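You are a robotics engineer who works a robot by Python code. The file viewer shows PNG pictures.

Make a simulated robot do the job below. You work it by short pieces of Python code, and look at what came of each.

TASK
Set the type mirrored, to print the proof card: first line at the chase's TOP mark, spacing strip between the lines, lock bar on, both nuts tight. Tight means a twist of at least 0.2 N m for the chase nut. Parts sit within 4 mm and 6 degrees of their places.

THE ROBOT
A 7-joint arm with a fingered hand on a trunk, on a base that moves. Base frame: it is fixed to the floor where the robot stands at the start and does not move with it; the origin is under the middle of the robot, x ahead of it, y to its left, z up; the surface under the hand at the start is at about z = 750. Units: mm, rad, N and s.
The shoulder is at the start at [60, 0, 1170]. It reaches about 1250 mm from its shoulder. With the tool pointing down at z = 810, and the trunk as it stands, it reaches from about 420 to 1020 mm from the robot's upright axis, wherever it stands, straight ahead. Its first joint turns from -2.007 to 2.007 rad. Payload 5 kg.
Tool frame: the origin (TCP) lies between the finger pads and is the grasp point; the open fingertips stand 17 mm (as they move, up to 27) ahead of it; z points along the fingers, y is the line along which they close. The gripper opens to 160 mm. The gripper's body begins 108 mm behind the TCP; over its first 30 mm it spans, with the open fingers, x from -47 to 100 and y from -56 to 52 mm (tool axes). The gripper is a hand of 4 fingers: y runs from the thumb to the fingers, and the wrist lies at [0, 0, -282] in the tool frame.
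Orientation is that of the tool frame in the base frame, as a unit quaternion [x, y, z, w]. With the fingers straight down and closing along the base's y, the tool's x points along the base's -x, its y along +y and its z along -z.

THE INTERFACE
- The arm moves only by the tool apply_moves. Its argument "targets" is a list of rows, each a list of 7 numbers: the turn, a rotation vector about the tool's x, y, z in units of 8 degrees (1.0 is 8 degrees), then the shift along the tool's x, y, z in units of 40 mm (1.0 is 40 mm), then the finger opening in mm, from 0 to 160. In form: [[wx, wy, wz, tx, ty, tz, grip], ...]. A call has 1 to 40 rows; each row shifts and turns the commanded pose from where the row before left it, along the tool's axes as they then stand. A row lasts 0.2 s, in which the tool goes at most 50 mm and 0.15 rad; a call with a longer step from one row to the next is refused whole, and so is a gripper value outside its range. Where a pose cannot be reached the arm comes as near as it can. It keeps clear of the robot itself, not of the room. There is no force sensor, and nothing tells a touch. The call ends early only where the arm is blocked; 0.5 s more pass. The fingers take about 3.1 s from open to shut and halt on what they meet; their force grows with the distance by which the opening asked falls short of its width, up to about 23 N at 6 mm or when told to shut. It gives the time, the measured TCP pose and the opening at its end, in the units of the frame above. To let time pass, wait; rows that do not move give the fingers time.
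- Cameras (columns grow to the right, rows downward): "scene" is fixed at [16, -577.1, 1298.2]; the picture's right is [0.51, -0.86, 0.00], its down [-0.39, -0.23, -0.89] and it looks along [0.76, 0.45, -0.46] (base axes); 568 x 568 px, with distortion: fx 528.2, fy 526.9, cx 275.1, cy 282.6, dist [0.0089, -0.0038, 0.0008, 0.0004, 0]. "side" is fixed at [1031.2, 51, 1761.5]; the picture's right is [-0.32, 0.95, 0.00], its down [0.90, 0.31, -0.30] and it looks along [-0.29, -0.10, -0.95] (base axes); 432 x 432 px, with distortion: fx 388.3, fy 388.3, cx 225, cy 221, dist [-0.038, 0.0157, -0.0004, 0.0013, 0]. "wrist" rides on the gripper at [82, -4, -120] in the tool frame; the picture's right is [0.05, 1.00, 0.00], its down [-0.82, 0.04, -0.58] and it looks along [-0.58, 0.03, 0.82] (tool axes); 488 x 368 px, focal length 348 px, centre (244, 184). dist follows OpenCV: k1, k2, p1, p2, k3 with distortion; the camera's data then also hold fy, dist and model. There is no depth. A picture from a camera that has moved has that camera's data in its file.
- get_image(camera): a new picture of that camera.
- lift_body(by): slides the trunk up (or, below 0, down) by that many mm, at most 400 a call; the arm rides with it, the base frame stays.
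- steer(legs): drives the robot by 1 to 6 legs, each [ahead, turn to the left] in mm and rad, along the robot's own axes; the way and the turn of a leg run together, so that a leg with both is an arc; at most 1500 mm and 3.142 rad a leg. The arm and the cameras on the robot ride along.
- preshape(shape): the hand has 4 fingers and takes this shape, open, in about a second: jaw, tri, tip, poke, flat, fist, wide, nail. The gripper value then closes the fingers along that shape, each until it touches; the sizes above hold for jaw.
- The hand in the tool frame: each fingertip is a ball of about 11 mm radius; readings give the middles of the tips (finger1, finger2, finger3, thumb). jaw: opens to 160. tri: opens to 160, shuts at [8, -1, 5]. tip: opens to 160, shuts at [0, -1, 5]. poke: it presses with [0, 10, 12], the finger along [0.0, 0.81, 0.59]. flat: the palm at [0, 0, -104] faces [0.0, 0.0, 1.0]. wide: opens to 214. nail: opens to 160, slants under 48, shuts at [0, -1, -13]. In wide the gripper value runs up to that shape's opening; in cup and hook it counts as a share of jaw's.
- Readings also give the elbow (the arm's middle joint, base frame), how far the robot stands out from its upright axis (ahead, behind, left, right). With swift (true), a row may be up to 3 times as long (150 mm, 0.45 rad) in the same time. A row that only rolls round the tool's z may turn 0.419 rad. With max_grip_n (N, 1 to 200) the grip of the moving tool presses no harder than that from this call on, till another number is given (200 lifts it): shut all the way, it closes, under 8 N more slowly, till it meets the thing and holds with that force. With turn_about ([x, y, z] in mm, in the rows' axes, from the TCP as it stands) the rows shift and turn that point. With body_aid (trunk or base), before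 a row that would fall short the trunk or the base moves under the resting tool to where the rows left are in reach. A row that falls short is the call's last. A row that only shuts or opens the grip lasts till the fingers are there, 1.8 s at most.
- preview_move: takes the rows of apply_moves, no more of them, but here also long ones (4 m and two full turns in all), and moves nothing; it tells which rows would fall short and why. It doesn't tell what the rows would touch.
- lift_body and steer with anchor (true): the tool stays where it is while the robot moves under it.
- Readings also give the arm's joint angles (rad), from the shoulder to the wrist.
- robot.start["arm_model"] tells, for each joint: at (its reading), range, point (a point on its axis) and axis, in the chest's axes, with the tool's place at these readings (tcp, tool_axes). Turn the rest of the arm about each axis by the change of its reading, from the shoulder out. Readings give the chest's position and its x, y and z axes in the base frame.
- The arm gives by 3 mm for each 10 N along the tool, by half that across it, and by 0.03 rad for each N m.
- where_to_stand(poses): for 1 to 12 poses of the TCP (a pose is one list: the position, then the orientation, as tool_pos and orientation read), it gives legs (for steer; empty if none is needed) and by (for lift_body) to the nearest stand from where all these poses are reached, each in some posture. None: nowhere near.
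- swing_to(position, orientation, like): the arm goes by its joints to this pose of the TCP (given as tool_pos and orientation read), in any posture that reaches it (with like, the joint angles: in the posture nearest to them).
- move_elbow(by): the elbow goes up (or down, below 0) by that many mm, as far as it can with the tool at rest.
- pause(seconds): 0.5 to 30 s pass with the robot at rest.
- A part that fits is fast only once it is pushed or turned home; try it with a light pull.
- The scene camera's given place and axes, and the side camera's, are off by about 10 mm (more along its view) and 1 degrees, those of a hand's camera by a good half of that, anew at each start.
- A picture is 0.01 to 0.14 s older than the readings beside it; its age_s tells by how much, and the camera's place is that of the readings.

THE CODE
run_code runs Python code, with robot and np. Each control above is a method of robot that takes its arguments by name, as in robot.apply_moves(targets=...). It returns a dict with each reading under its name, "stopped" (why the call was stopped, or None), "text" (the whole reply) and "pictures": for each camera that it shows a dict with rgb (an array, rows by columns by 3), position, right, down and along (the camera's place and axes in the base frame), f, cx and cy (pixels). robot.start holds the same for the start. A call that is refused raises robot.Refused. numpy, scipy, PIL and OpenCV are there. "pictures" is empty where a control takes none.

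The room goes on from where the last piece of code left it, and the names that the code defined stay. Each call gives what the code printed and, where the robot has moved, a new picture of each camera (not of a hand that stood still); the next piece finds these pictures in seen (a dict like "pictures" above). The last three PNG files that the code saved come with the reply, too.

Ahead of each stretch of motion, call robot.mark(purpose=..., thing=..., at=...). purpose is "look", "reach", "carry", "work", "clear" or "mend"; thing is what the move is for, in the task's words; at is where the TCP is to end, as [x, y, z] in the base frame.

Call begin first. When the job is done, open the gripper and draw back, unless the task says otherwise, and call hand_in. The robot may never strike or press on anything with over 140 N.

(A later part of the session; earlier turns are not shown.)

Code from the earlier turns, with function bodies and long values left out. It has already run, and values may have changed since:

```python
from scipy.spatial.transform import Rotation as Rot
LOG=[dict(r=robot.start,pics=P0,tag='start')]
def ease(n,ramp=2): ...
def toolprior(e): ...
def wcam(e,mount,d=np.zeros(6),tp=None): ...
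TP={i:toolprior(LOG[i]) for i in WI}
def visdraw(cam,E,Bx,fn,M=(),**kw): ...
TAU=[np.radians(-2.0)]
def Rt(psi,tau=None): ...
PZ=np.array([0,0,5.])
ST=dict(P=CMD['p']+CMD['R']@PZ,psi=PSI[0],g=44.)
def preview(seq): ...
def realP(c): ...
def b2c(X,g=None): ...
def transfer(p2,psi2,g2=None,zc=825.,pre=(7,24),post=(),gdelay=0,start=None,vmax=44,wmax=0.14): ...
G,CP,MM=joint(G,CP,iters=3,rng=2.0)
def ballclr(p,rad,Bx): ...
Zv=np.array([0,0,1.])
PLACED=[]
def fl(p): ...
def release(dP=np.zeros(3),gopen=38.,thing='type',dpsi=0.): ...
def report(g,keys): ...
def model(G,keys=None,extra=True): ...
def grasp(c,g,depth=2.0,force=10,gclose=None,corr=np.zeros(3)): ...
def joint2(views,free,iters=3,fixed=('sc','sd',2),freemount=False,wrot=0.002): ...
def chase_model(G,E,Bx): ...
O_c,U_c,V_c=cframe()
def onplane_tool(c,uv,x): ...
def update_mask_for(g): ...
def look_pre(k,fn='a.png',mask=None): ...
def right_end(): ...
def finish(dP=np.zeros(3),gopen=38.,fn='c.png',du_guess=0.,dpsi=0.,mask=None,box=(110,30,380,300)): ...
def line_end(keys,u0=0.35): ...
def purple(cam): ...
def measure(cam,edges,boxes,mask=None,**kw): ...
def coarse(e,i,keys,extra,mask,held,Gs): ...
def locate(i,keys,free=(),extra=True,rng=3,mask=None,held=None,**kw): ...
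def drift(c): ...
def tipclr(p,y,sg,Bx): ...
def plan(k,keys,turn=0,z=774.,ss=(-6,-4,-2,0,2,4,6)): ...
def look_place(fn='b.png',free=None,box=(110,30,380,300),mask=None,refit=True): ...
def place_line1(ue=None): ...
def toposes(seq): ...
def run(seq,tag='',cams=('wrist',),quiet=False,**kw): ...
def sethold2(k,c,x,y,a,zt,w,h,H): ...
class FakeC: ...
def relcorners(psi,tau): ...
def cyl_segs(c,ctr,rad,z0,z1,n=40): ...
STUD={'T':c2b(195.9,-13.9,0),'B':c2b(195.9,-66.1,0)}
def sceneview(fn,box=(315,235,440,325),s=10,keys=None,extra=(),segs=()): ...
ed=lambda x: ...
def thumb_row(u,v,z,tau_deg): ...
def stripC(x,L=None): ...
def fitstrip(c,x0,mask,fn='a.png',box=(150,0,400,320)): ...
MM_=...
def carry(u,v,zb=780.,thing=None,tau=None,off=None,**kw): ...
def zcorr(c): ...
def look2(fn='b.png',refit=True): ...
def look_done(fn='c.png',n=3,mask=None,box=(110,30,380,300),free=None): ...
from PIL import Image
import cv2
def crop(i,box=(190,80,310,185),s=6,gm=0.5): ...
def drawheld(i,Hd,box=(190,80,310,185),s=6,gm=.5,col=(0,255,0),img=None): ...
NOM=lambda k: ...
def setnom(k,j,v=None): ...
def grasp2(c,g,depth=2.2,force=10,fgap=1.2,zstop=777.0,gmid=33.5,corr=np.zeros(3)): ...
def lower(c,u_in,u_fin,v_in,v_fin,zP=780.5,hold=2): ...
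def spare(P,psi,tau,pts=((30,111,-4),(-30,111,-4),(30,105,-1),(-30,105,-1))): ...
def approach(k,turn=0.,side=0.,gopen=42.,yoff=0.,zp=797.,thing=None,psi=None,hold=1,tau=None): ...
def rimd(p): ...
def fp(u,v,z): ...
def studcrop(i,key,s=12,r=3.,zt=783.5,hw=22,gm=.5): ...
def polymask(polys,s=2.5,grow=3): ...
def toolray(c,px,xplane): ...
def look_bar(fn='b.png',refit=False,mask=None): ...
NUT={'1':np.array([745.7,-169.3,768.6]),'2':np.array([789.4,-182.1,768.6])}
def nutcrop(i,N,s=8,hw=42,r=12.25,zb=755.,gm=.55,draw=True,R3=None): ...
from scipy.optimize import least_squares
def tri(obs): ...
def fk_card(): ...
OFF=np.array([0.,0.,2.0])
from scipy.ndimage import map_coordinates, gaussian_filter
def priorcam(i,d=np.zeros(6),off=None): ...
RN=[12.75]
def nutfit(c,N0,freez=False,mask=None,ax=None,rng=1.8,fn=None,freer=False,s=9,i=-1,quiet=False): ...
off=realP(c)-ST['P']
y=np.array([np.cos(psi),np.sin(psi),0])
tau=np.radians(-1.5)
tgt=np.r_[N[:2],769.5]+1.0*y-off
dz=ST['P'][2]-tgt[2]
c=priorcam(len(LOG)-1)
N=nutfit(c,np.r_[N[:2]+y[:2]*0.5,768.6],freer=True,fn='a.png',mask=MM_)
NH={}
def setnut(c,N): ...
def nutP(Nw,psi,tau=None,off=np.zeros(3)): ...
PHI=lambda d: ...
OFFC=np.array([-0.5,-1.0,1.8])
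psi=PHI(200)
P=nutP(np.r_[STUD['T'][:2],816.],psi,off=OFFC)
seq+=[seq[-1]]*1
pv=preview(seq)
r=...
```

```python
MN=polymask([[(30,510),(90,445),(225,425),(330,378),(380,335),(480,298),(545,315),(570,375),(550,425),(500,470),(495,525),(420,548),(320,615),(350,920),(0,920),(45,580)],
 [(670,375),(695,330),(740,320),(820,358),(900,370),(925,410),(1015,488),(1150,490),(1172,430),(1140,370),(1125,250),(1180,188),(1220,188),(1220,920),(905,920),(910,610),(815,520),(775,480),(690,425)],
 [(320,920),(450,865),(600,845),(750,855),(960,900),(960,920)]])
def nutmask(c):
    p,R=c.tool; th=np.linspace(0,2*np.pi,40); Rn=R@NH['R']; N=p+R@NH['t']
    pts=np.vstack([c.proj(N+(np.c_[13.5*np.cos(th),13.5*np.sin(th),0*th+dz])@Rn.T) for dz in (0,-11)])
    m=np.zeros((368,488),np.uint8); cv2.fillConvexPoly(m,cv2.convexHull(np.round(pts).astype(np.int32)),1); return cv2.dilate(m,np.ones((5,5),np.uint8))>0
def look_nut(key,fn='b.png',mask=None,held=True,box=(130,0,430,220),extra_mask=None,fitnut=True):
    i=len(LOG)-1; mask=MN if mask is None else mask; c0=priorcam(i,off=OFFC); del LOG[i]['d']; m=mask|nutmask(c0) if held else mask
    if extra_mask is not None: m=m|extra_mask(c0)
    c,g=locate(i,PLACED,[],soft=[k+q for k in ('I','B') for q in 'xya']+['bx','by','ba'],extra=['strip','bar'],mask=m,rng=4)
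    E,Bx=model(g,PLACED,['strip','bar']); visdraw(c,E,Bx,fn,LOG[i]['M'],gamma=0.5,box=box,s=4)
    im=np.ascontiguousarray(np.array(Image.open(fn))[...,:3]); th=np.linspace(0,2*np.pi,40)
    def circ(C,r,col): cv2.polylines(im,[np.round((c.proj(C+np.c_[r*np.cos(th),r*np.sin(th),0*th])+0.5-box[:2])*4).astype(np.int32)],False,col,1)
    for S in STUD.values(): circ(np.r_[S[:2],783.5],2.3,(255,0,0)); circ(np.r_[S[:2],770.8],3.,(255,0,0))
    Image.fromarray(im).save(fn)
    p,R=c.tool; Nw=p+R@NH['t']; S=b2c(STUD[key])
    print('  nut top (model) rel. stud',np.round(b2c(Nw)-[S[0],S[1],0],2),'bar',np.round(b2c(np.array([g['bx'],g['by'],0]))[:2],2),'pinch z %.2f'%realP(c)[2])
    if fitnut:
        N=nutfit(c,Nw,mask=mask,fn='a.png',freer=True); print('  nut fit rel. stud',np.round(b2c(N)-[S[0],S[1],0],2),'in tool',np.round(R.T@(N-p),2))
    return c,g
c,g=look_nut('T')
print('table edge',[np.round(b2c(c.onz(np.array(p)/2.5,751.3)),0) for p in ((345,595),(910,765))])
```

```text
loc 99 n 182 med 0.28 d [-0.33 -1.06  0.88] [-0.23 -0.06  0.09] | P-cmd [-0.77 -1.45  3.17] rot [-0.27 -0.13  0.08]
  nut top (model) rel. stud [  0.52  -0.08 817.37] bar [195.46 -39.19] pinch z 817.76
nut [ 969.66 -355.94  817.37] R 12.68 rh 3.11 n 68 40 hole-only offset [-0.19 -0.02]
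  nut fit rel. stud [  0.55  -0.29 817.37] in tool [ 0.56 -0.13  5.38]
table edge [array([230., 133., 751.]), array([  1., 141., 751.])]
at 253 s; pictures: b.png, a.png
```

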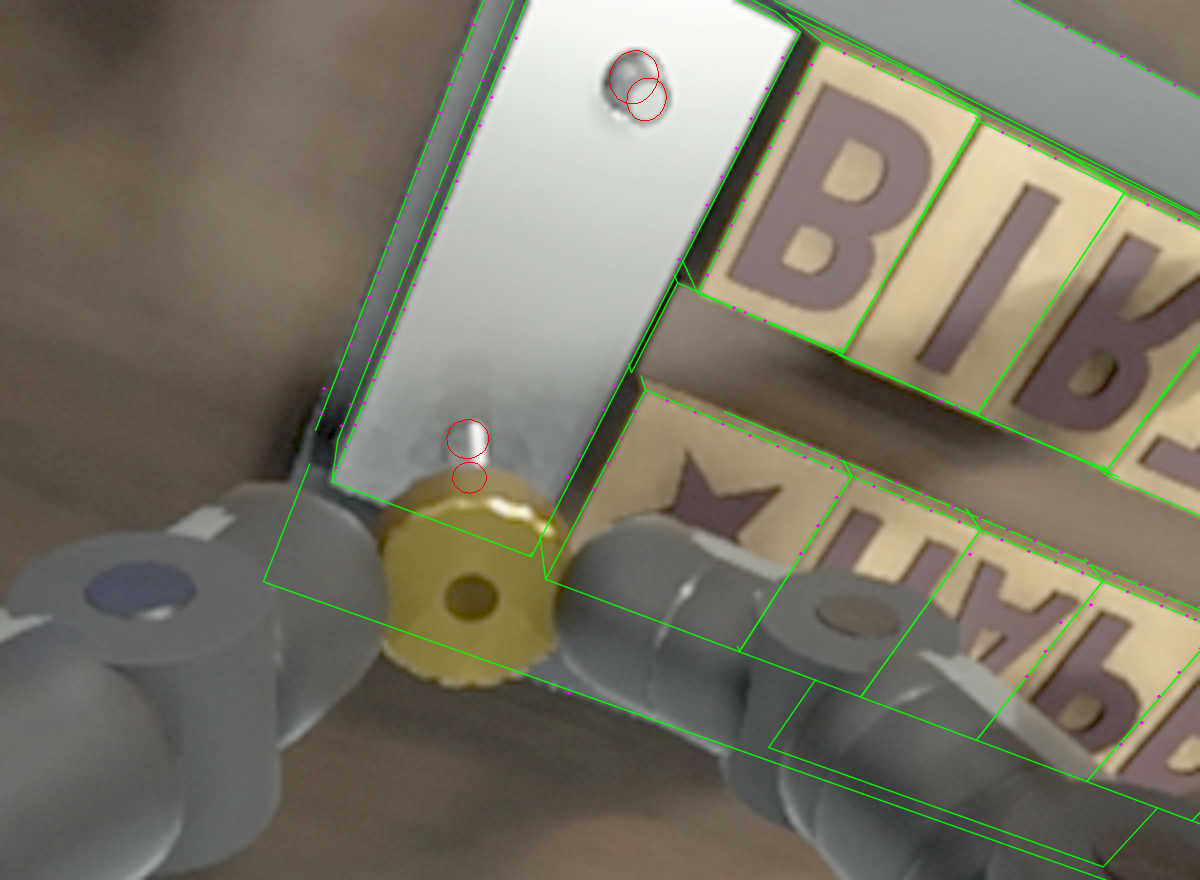

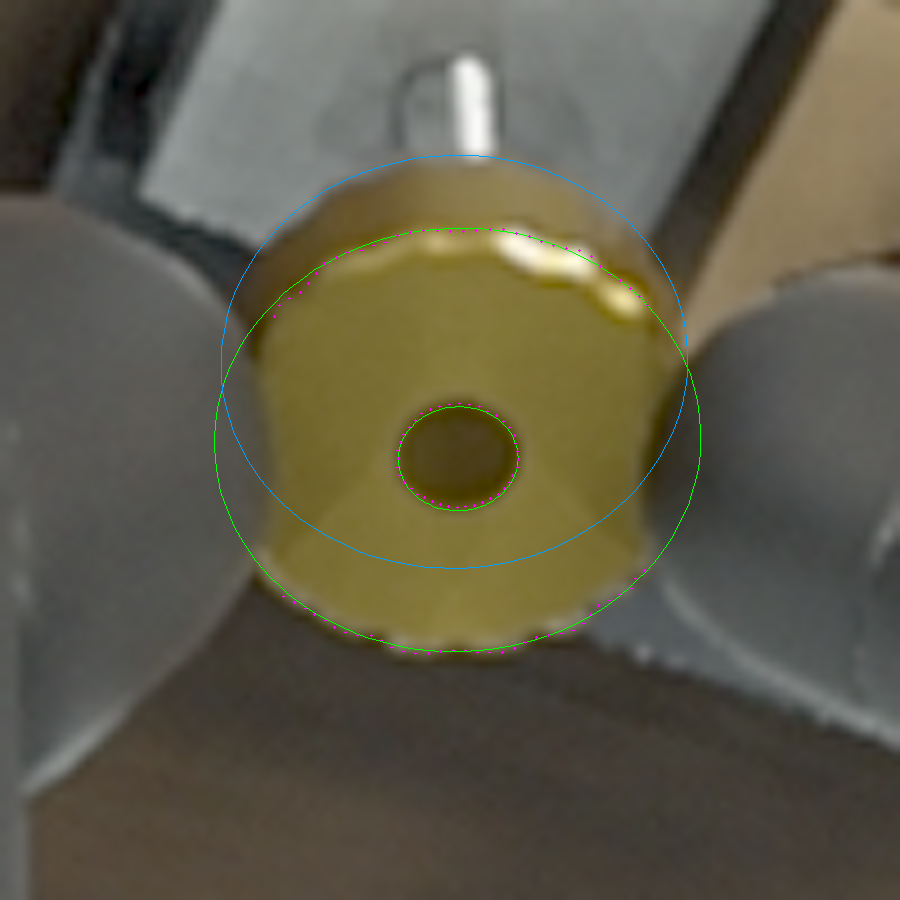

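```python
NH['t']=np.array([0.5,-0.15,5.38])
P1=ST['P']-0.5*U_c+0.2*V_c; a=(ST['psi'],ST['g'])
r=run([(P1-d*Zv,)+a for d in (3,9,15,18,18,18)],'low nut2'); c,g=look_nut('T')
```

```text
low nut2 t 254.3 pos [ 972.1 -355.3  805.2] err [ 0.73 -1.17  3.62] rot [-0.01 -0.08 -0.09] g 19.4 tips [0.7, 20.1, 6.0] [0.5, -21.9, 3.7] q7 -1.621
loc 100 n 204 med 0.25 d [-0.23 -0.38 -0.47] [ 0.1  -0.17  0.09] | P-cmd [-0.22 -1.67  2.86] rot [ 0.02 -0.26  0.03]
  nut top (model) rel. stud [  0.04   0.58 799.06] bar [195.54 -38.99] pinch z 799.44
nut [ 970.59 -355.71  799.06] R 12.69 rh 2.98 n 71 40 hole-only offset [-0.19 -0.05]
  nut fit rel. stud [ -0.01   0.49 799.06] in tool [ 0.56 -0.07  5.38]
at 254 s; pictures: scene, wrist, side, b.png, a.png
```

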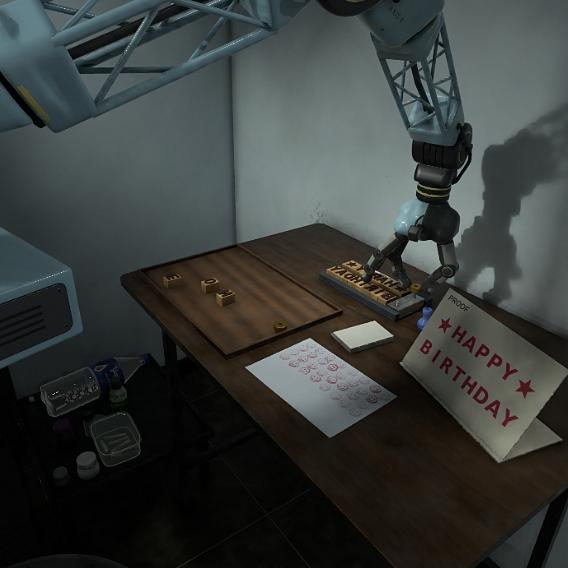

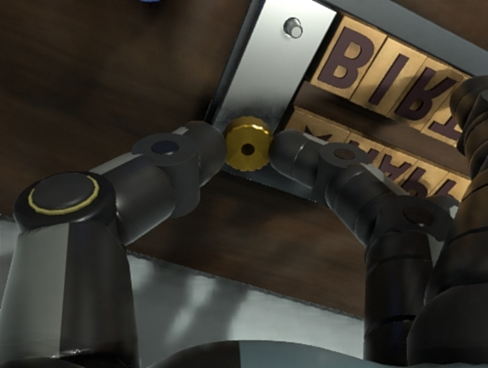

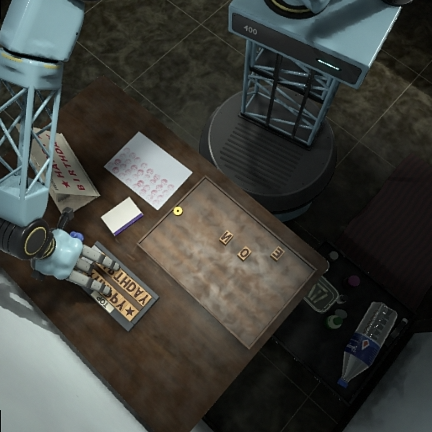

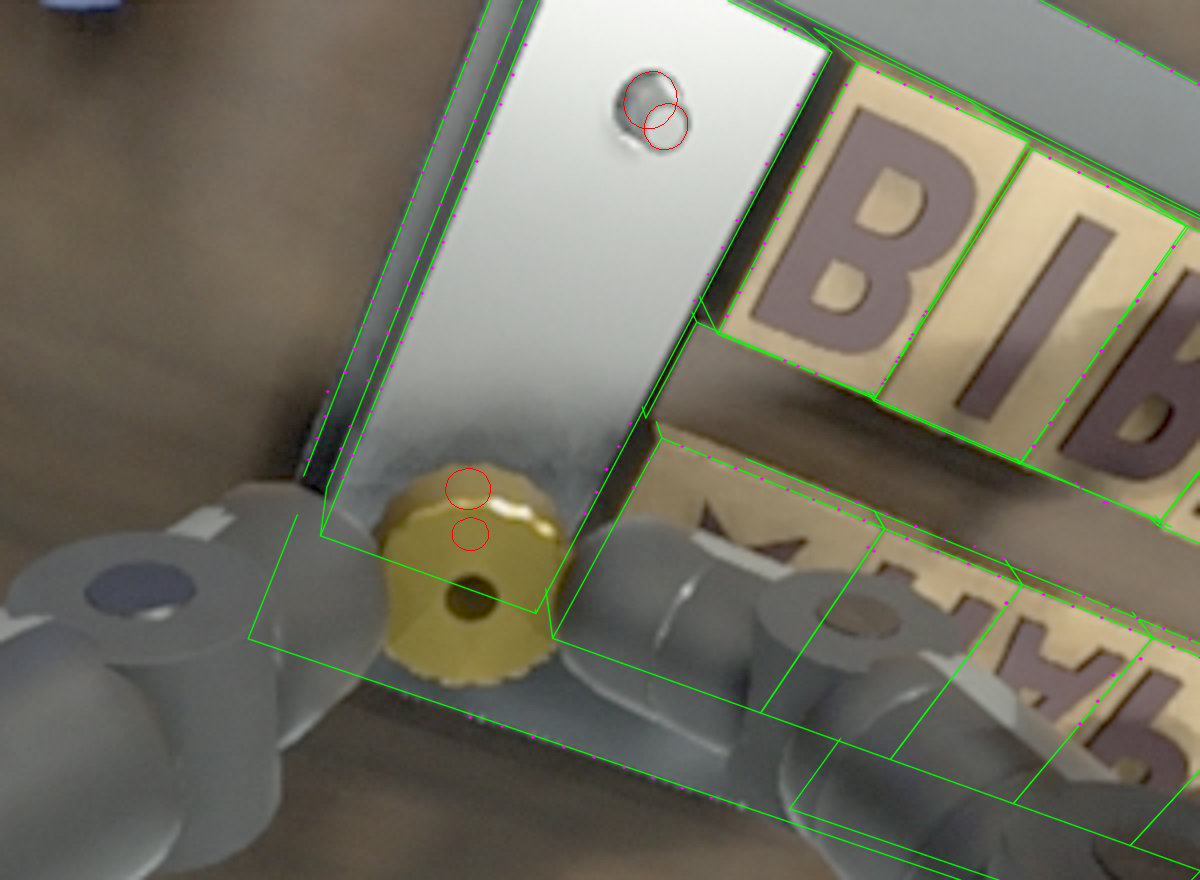

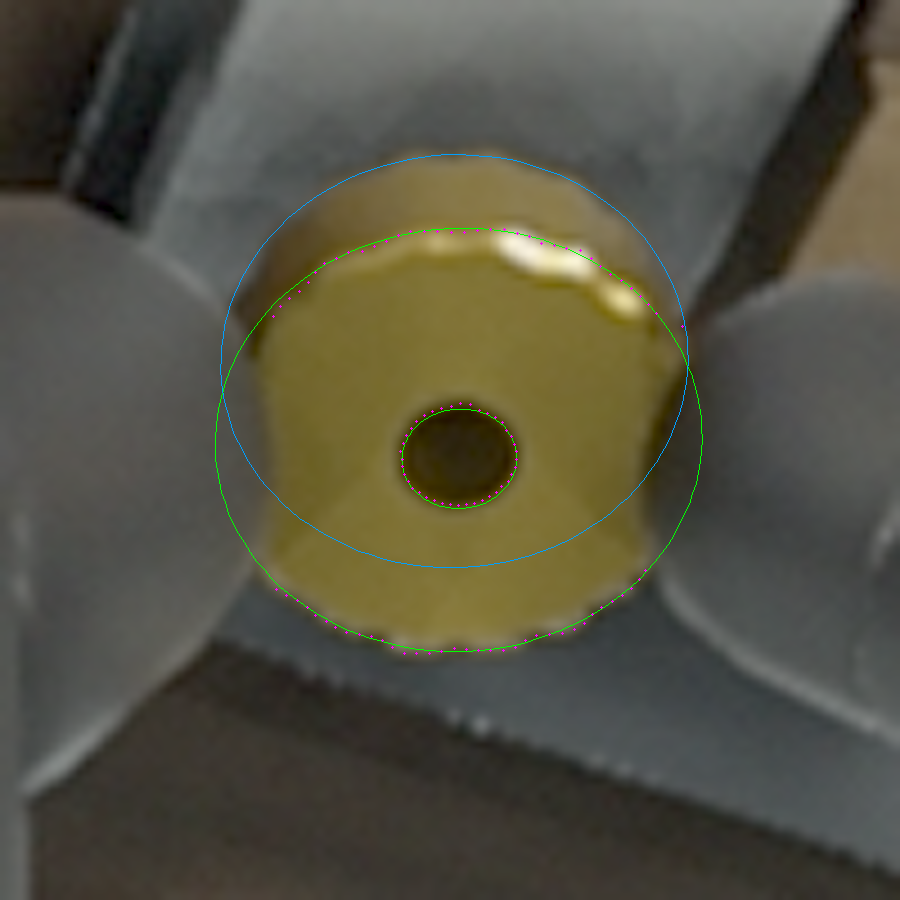

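```python
P1=ST['P']-0.4*V_c; a=(ST['psi'],ST['g'])
r=run([(P1-d*Zv,)+a for d in (0.6,2.0,3.3,4.2,4.2)],'low nut2'); c,g=look_nut('T')
```

```text
low nut2 t 255.4 pos [ 971.4 -353.6  801.2] err [0.4  0.38 3.82] rot [-0.01 -0.08 -0.09] g 19.4 tips [0.7, 20.1, 6.0] [0.5, -21.9, 3.7] q7 -1.62
loc 101 n 198 med 0.25 d [-0.17 -1.14 -0.3 ] [ 0.16 -0.15  0.1 ] | P-cmd [-0.24 -1.46  2.77] rot [ 0.14 -0.24  0.06]
  nut top (model) rel. stud [ -0.15   0.08 794.77] bar [195.52 -39.18] pinch z 795.16
nut [ 970.22 -355.36  794.77] R 12.71 rh 2.95 n 72 40 hole-only offset [-0.2  -0.04]
  nut fit rel. stud [ -0.19   0.01 794.77] in tool [ 0.55 -0.09  5.38]
at 255 s; pictures: scene, wrist, side, b.png, a.png
```

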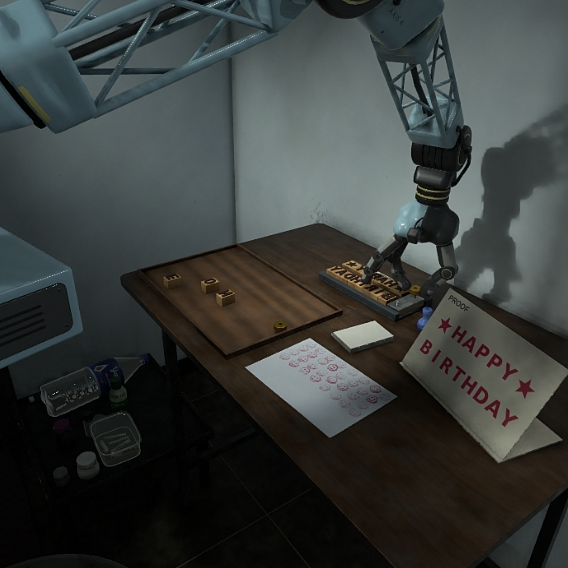

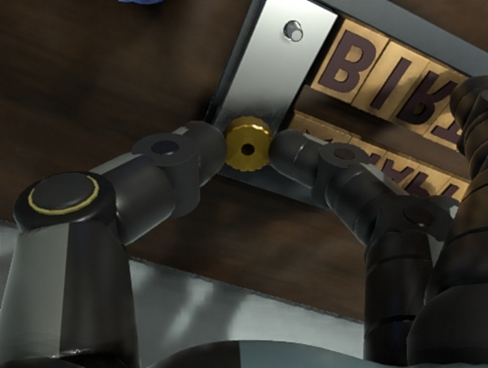

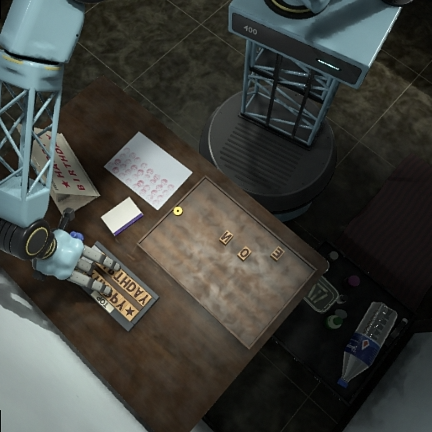

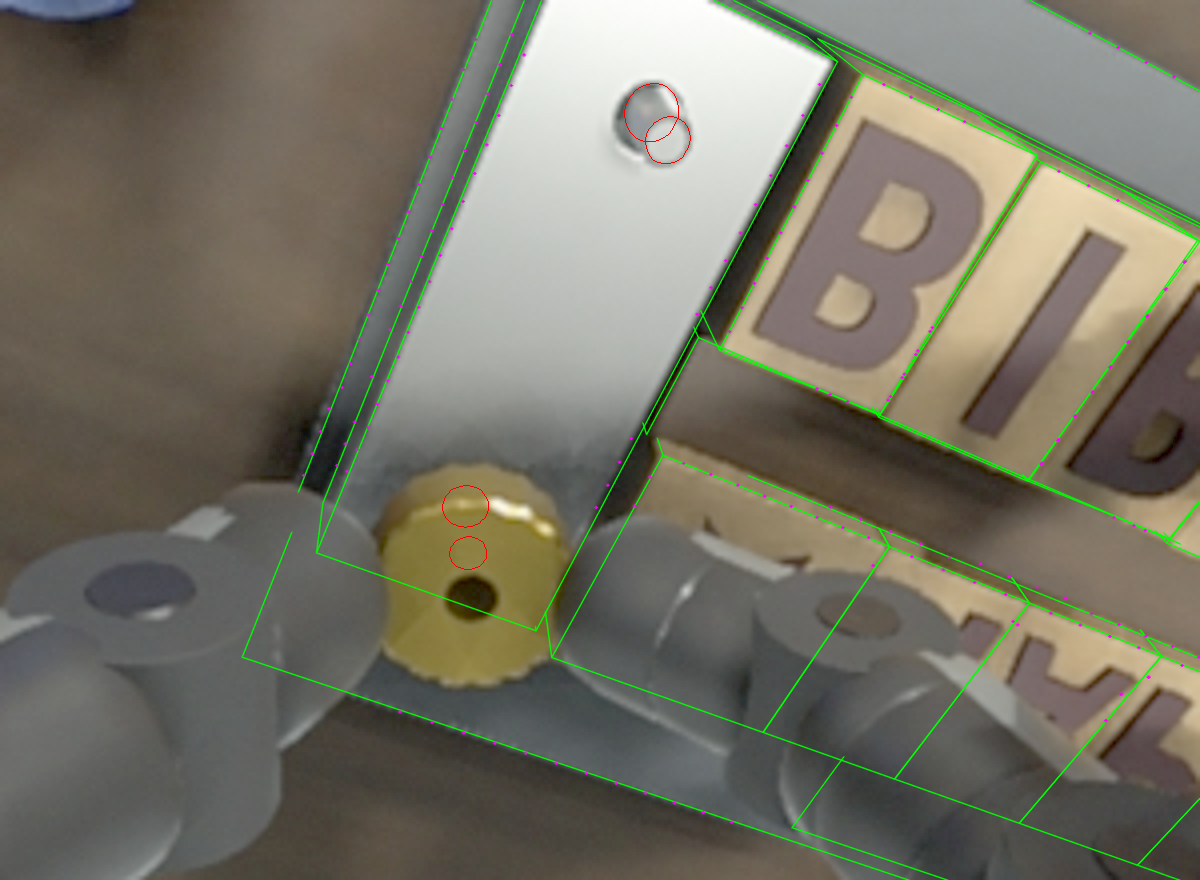

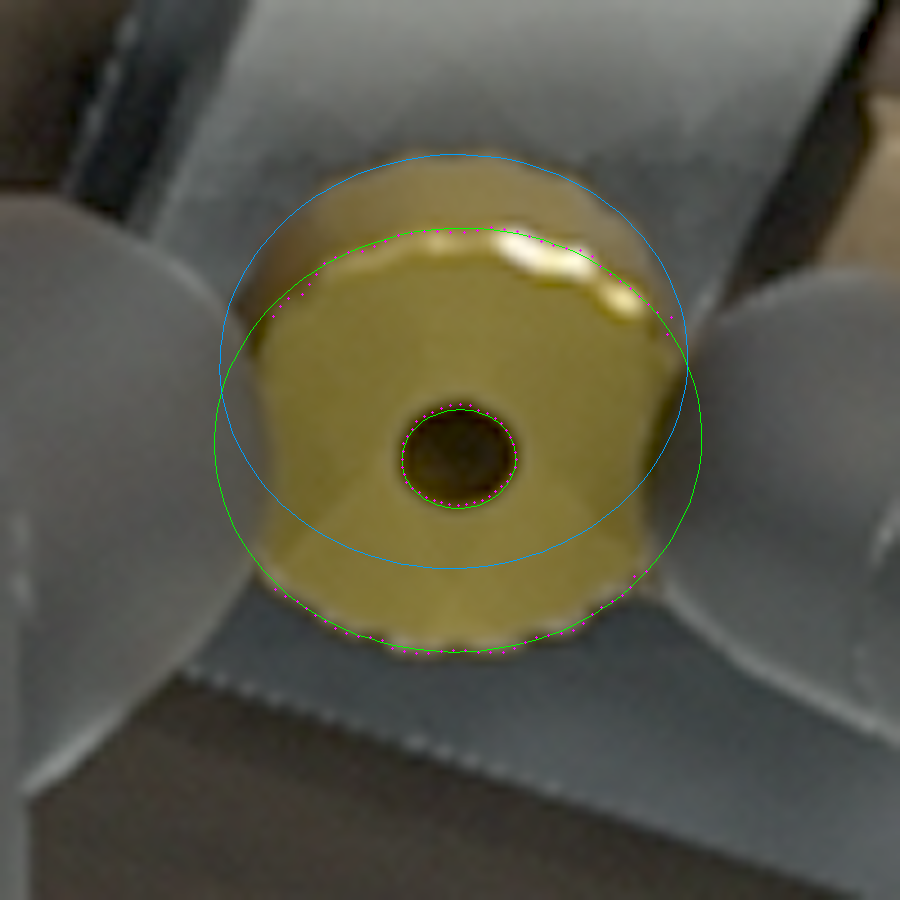

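```python
P1=ST['P']+0.15*U_c; a=(ST['psi'],ST['g'])
r=run([(P1-d*Zv,)+a for d in (1.2,2.5,3.3,3.3)],'low nut2'); c,g=look_nut('T')
```

```text
low nut2 t 256.3 pos [ 971.8 -355.1  797. ] err [ 0.86 -0.99  2.92] rot [-0.01 -0.08 -0.09] g 19.4 tips [0.7, 20.1, 6.0] [0.5, -21.9, 3.7] q7 -1.62
loc 102 n 169 med 0.22 d [-0.12 -0.3   0.08] [0.05 0.15 0.04] | P-cmd [ 0.11 -1.43  2.72] rot [ 0.01  0.06 -0.  ]
  nut top (model) rel. stud [ -0.16   0.38 791.42] bar [195.42 -39.2 ] pinch z 791.81
nut [ 970.45 -355.5   791.42] R 12.60 rh 2.96 n 70 40 hole-only offset [-0.15 -0.02]
  nut fit rel. stud [ -0.15   0.28 791.42] in tool [ 0.6  -0.12  5.38]
at 256 s; pictures: scene, wrist, side, b.png, a.png
```

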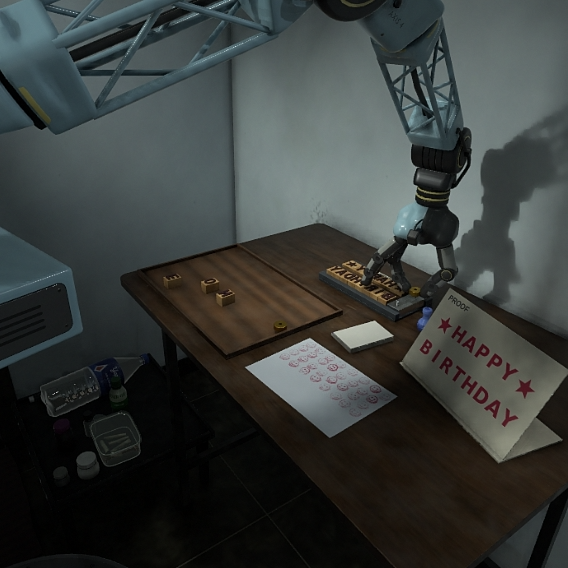

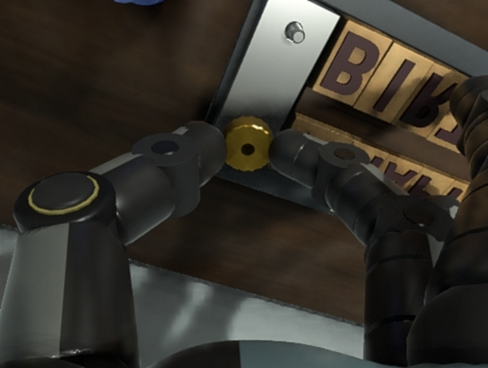

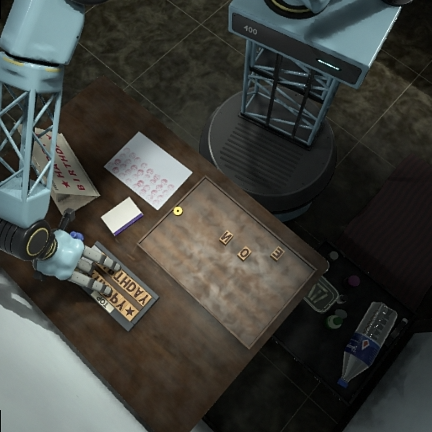

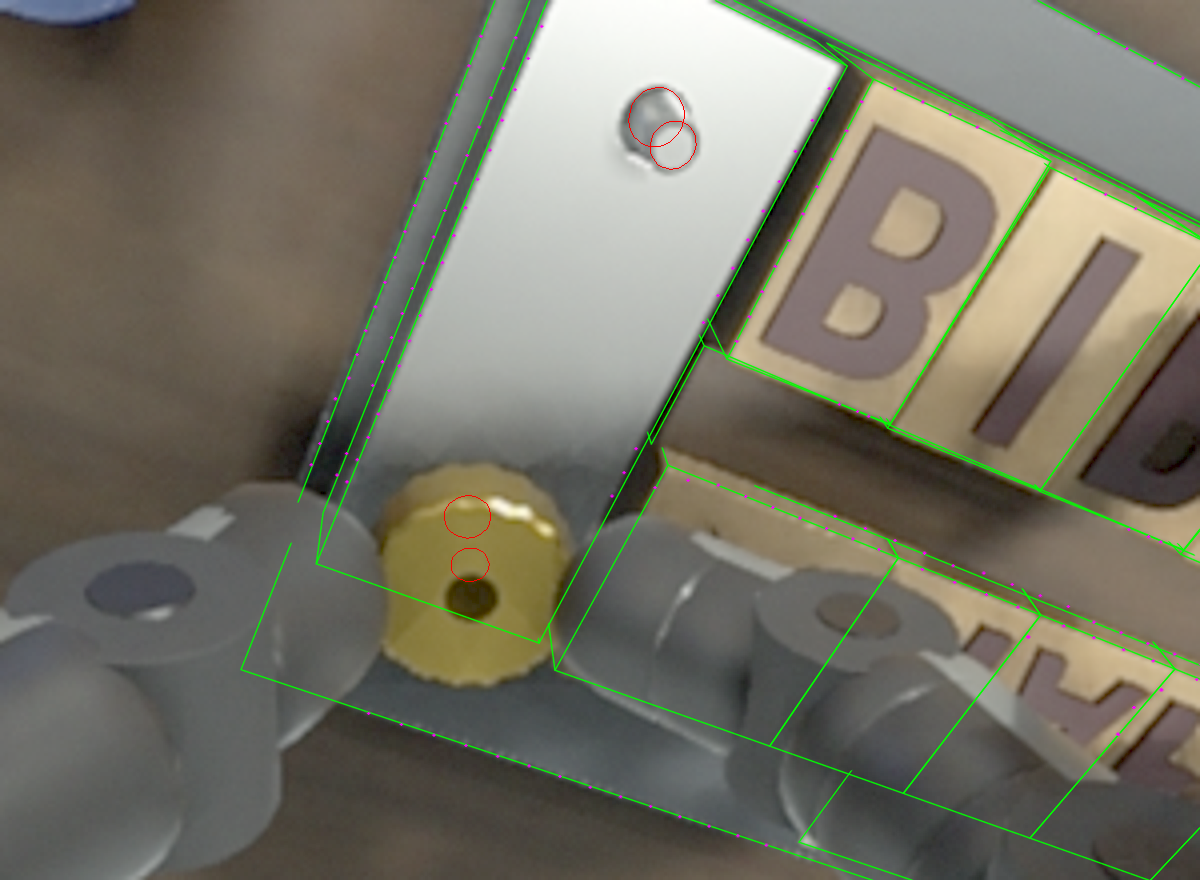

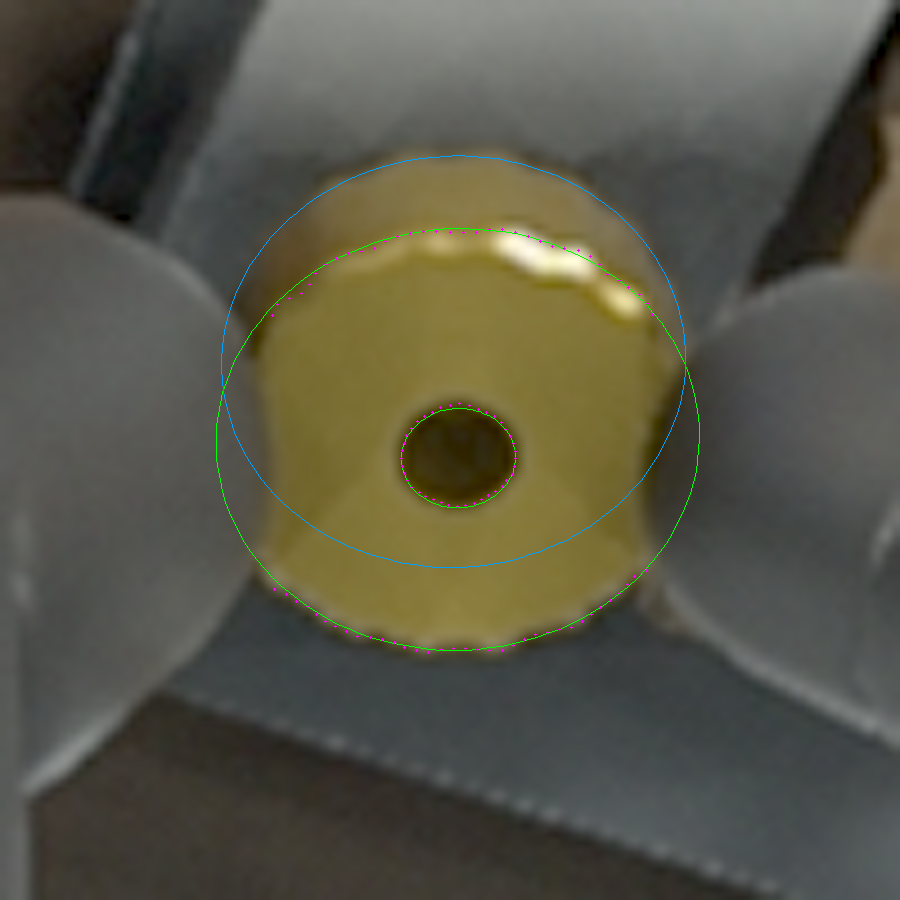

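```python
robot.mark(purpose='work',thing='first nut',at=fl(np.r_[STUD['T'][:2],790]))
NH['t']=np.array([0.55,-0.1,5.38])
def turnrows(key,ph0,ph1,z0,z1,off0,off1,g=None,n=None,wmax=0.145,ramp=1.5,tau=None,zf=None):
    g=ST['g'] if g is None else g
    if n is None:
        n=1
        while np.diff(np.r_[0,ease(n,ramp)]).max()*abs(np.radians(ph1-ph0))>wmax: n+=1
    out=[]
    for s in ease(n,ramp):
        psi=PHI(ph0+(ph1-ph0)*s); z=z0+(z1-z0)*(s if zf is None else zf(s))
        out.append((nutP(np.r_[STUD[key][:2],z],psi,tau,off=off0+(off1-off0)*s),psi,g)+(() if tau is None else (tau,)))
    return out
off0=realP(c)-ST['P']; off1=np.array([-0.5,-1.3,2.4])
seq=turnrows('T',200,119,792.0,791.4,off0,off1)
seq+=[(seq[-1][0]-d*Zv,seq[-1][1],ST['g']) for d in (1.2,2.6,3.4,3.4,3.4)]
print(len(seq),preview(seq)[:24]); r=run(seq,'turn nut2'); c,g=look_nut('T')
```

```text
16 every row is in reach
fi
turn nut2 t 259.6 pos [ 971.1 -355.2  796.1] err [ 0.44 -0.41  5.12] rot [-0.07 -0.29  0.17] g 20.1 tips [0.7, 19.5, 6.0] [0.5, -21.9, 3.7] q7 -0.433
loc 103 n 173 med 0.2 d [0.07 0.38 0.43] [-0.06  0.1  -0.06] | P-cmd [-0.22 -0.48  4.65] rot [-0.12 -0.13  0.04]
  nut top (model) rel. stud [ -0.86  -0.05 790.25] bar [195.51 -39.07] pinch z 790.63
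nut [ 970.35 -354.68  790.25] R 12.66 rh 3.05 n 69 40 hole-only offset [0.   0.15]
  nut fit rel. stud [ -0.88  -0.13 790.25] in tool [ 0.6  -0.16  5.38]
at 260 s; pictures: scene, wrist, side, b.png, a.png
```

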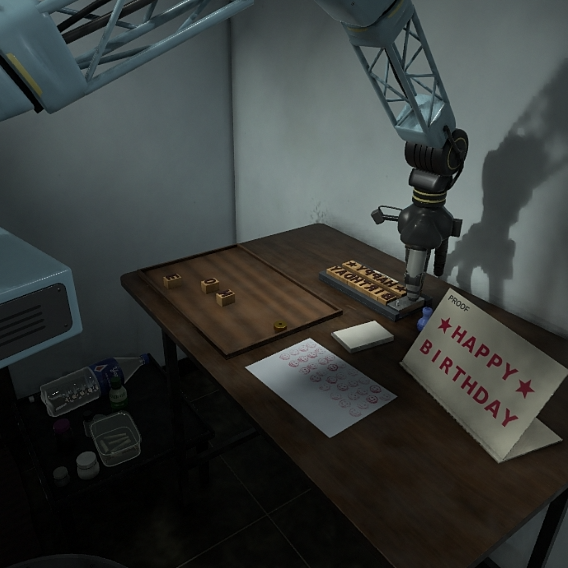

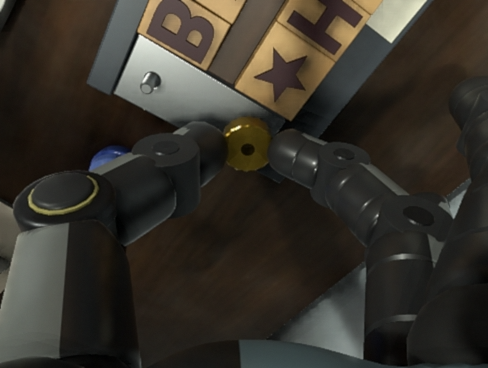

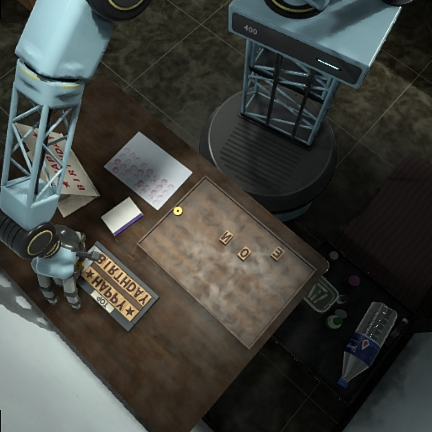

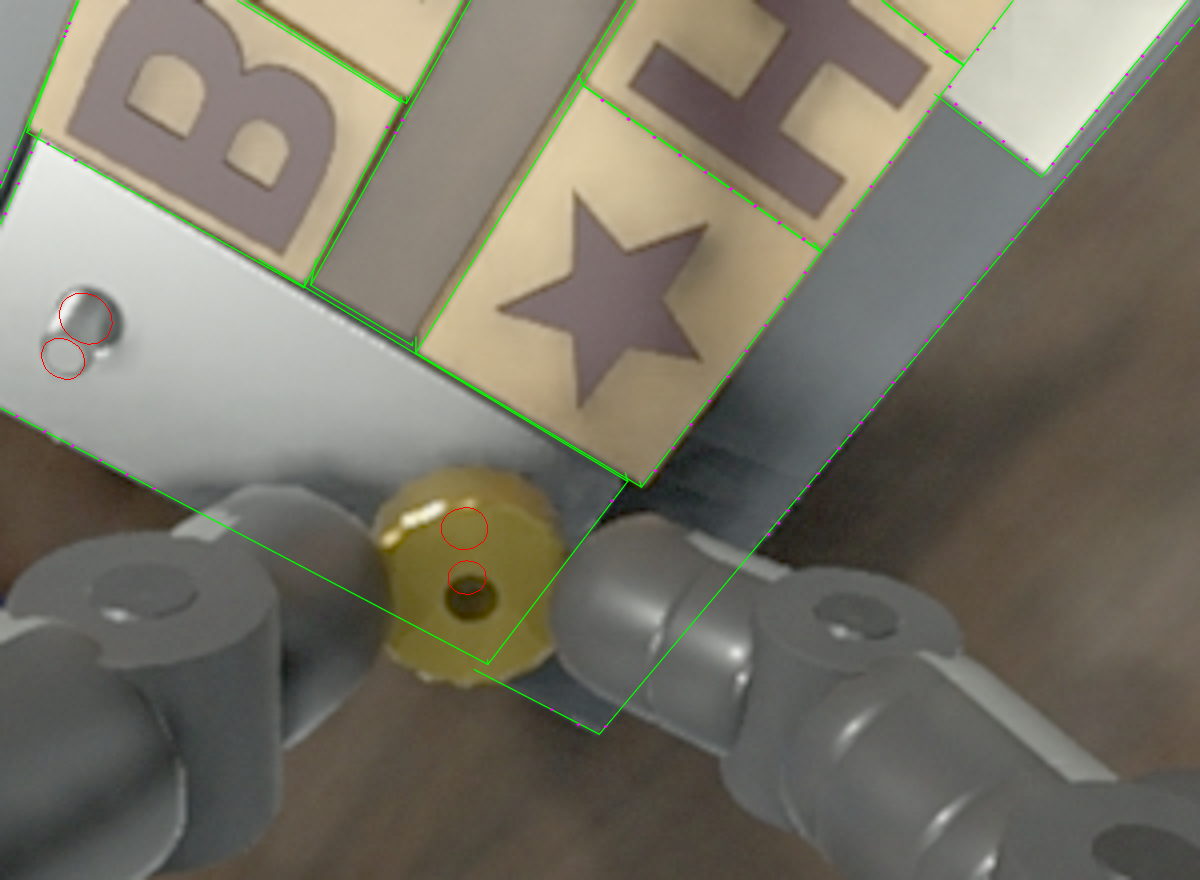

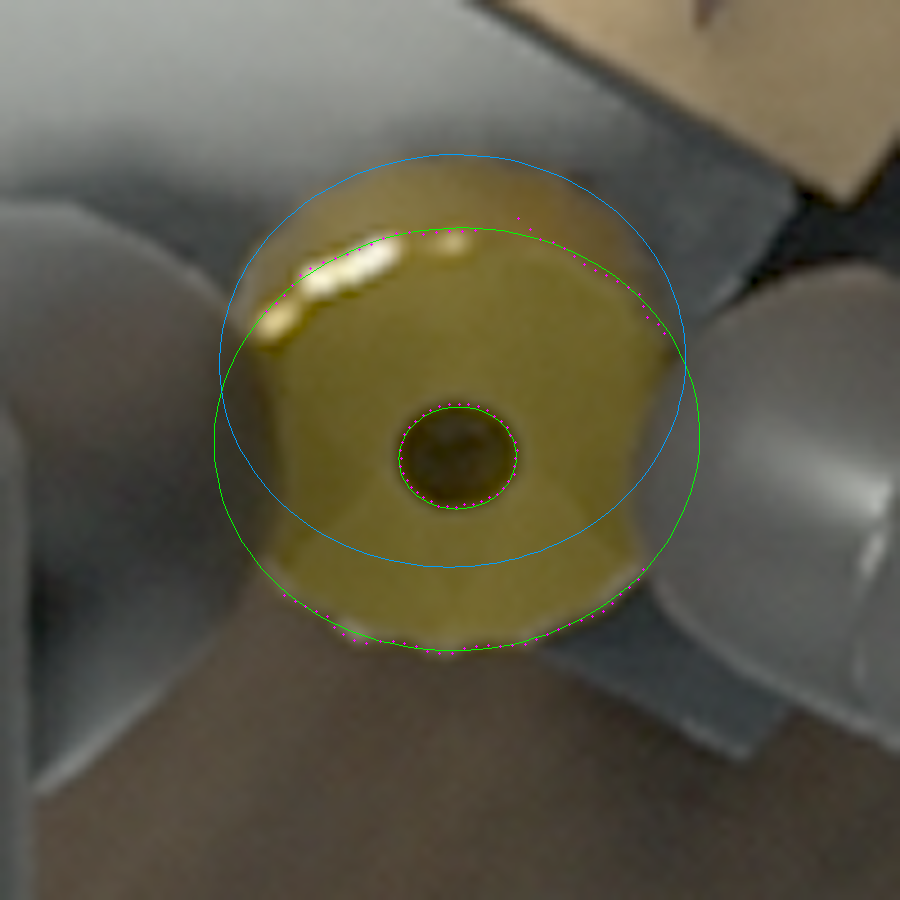

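```python
off0=np.array([-0.3,-0.9,2.5]); off1=np.array([-0.6,-1.3,2.3])
seq=turnrows('T',119,62,788.3,788.0,off0,off1); seq+=[seq[-1]]
r=run(seq,'turn nut2'); c,g=look_nut('T')
```

```text
turn nut2 t 261.7 pos [ 971.  -355.1  796.2] err [ 0.71 -0.54  5.12] rot [-0.23 -0.27  0.23] g 20.0 tips [0.7, 19.5, 6.0] [0.5, -21.9, 3.7] q7 0.405
loc 104 n 229 med 0.17 d [ 0.01 -0.13 -0.93] [0.7  0.74 0.09] | P-cmd [-0.05 -0.89  2.96] rot [0.52 0.56 0.24]
  nut top (model) rel. stud [ -0.59   0.35 788.67] bar [195.66 -38.88] pinch z 789.05
nut [ 970.8  -354.8   788.67] R 12.49 rh 3.05 n 66 40 hole-only offset [ 0.02 -0.01]
  nut fit rel. stud [ -0.93   0.34 788.67] in tool [ 0.84 -0.27  5.38]
at 262 s; pictures: scene, wrist, side, b.png, a.png
```

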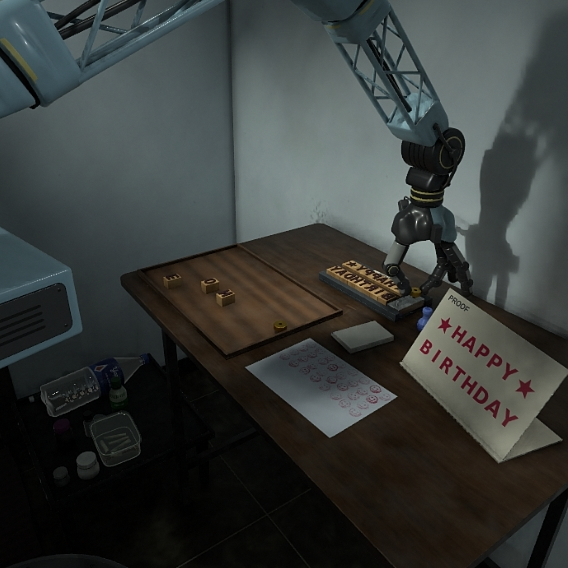

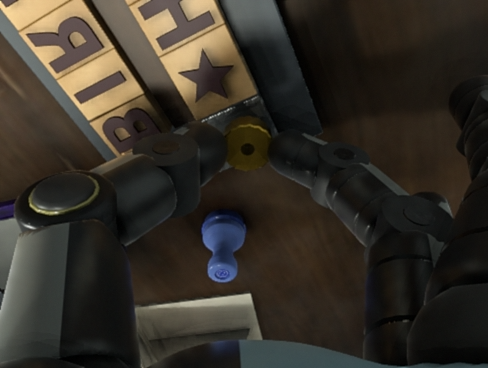

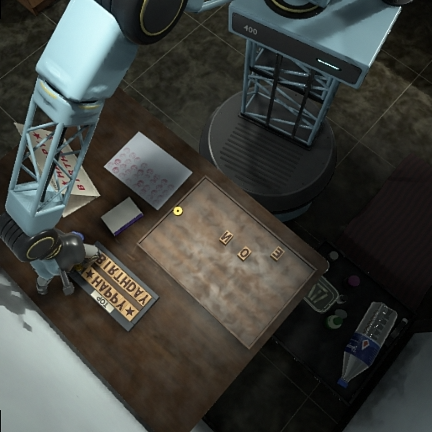

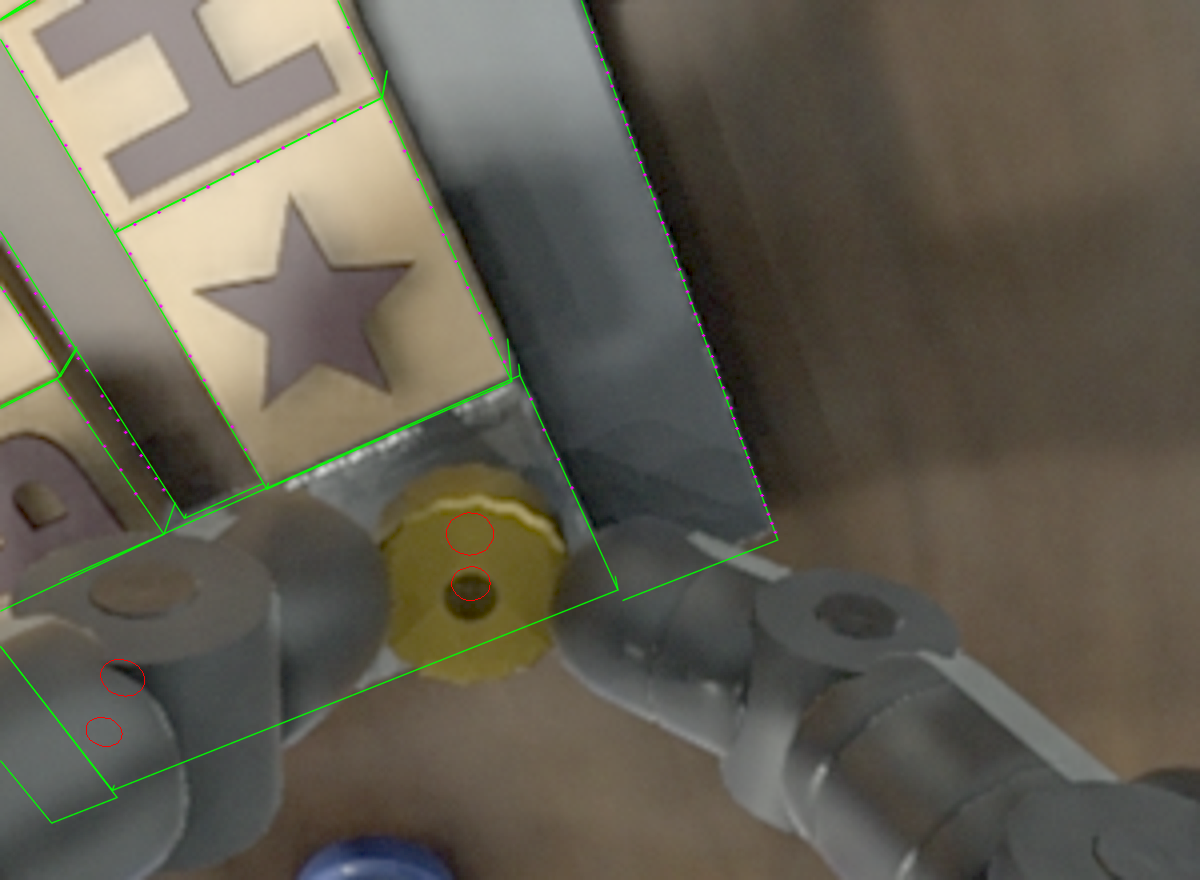

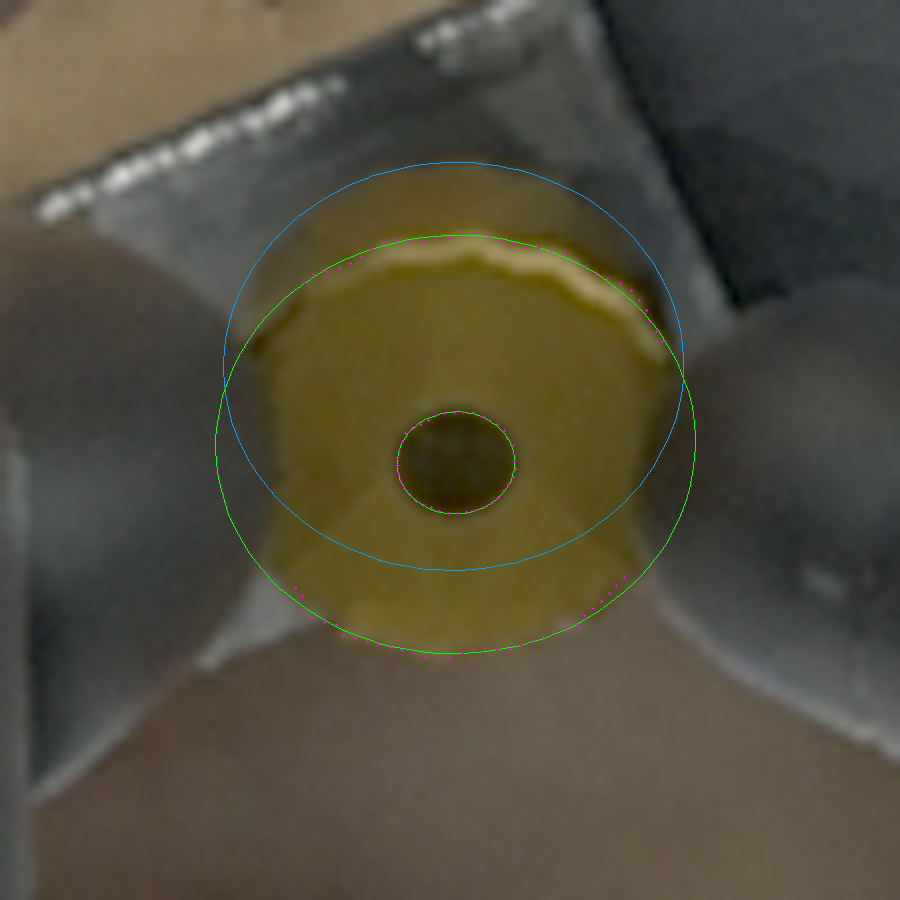

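```python
P1=ST['P']+1.8*Zv; psi=ST['psi']
seq=[(P1,psi,ST['g']),(P1,psi,31.)]
back=turnrows('T',62,120,789.8,789.0,off1,off0,g=31.); seq+=back+[back[-1]]
r=run(seq,'back nut2')
M31=polymask([[(5,510),(65,445),(200,428),(305,380),(355,335),(455,298),(520,315),(545,375),(525,425),(478,470),(472,525),(400,548),(300,615),(350,920),(0,920),(0,580)],
 [(692,375),(715,330),(760,320),(840,358),(920,370),(947,410),(1035,488),(1150,490),(1172,430),(1220,400),(1220,920),(905,920),(925,610),(835,520),(797,480),(712,425)],
 [(320,920),(450,865),(600,845),(750,855),(960,900),(960,920)]])
def axisfit(c,key,z0,mask=None,fn='a.png'):
    S=STUD[key]; N=nutfit(c,np.r_[S[:2],z0],mask=mask,rng=2.5,quiet=True)
    d=N-c.C; d/=np.linalg.norm(d); h=d[:2]; t=((S[:2]-N[:2])@h)/(h@h); Nz=N+d*t
    N2=nutfit(c,Nz,mask=mask,freer=True,fn=fn)
    print('  on-axis height %.2f, sideways off %.2f'%(Nz[2],np.cross(h/np.linalg.norm(h),Nz[:2]-S[:2]))); return Nz
c,g=look_nut('T',mask=M31,fitnut=False); Nz=axisfit(c,'T',787.5,mask=M31)
```

```text
back nut2 t 265.1 pos [ 969.5 -355.6  796.1] err [-0.97 -0.41  4.22] rot [ 0.08 -0.28  0.07] g 30.9 tips [-0.4, 25.7, 5.6] [-0.7, -28.2, 4.1] q7 -0.436
loc 105 n 184 med 0.22 d [-0.01 -0.7  -0.34] [-0.04  0.35 -0.2 ] | P-cmd [-0.68 -1.38  3.03] rot [-0.02  0.17 -0.18]
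  nut top (model) rel. stud [  0.59  -0.17 789.53] bar [195.5  -39.04] pinch z 789.91
nut [ 970.63 -355.41  788.81] R 12.70 rh 3.03 n 106 40 hole-only offset [-0.06  0.15]
  on-axis height 788.81, sideways off 0.52
at 265 s; pictures: scene, wrist, side, b.png, a.png
```

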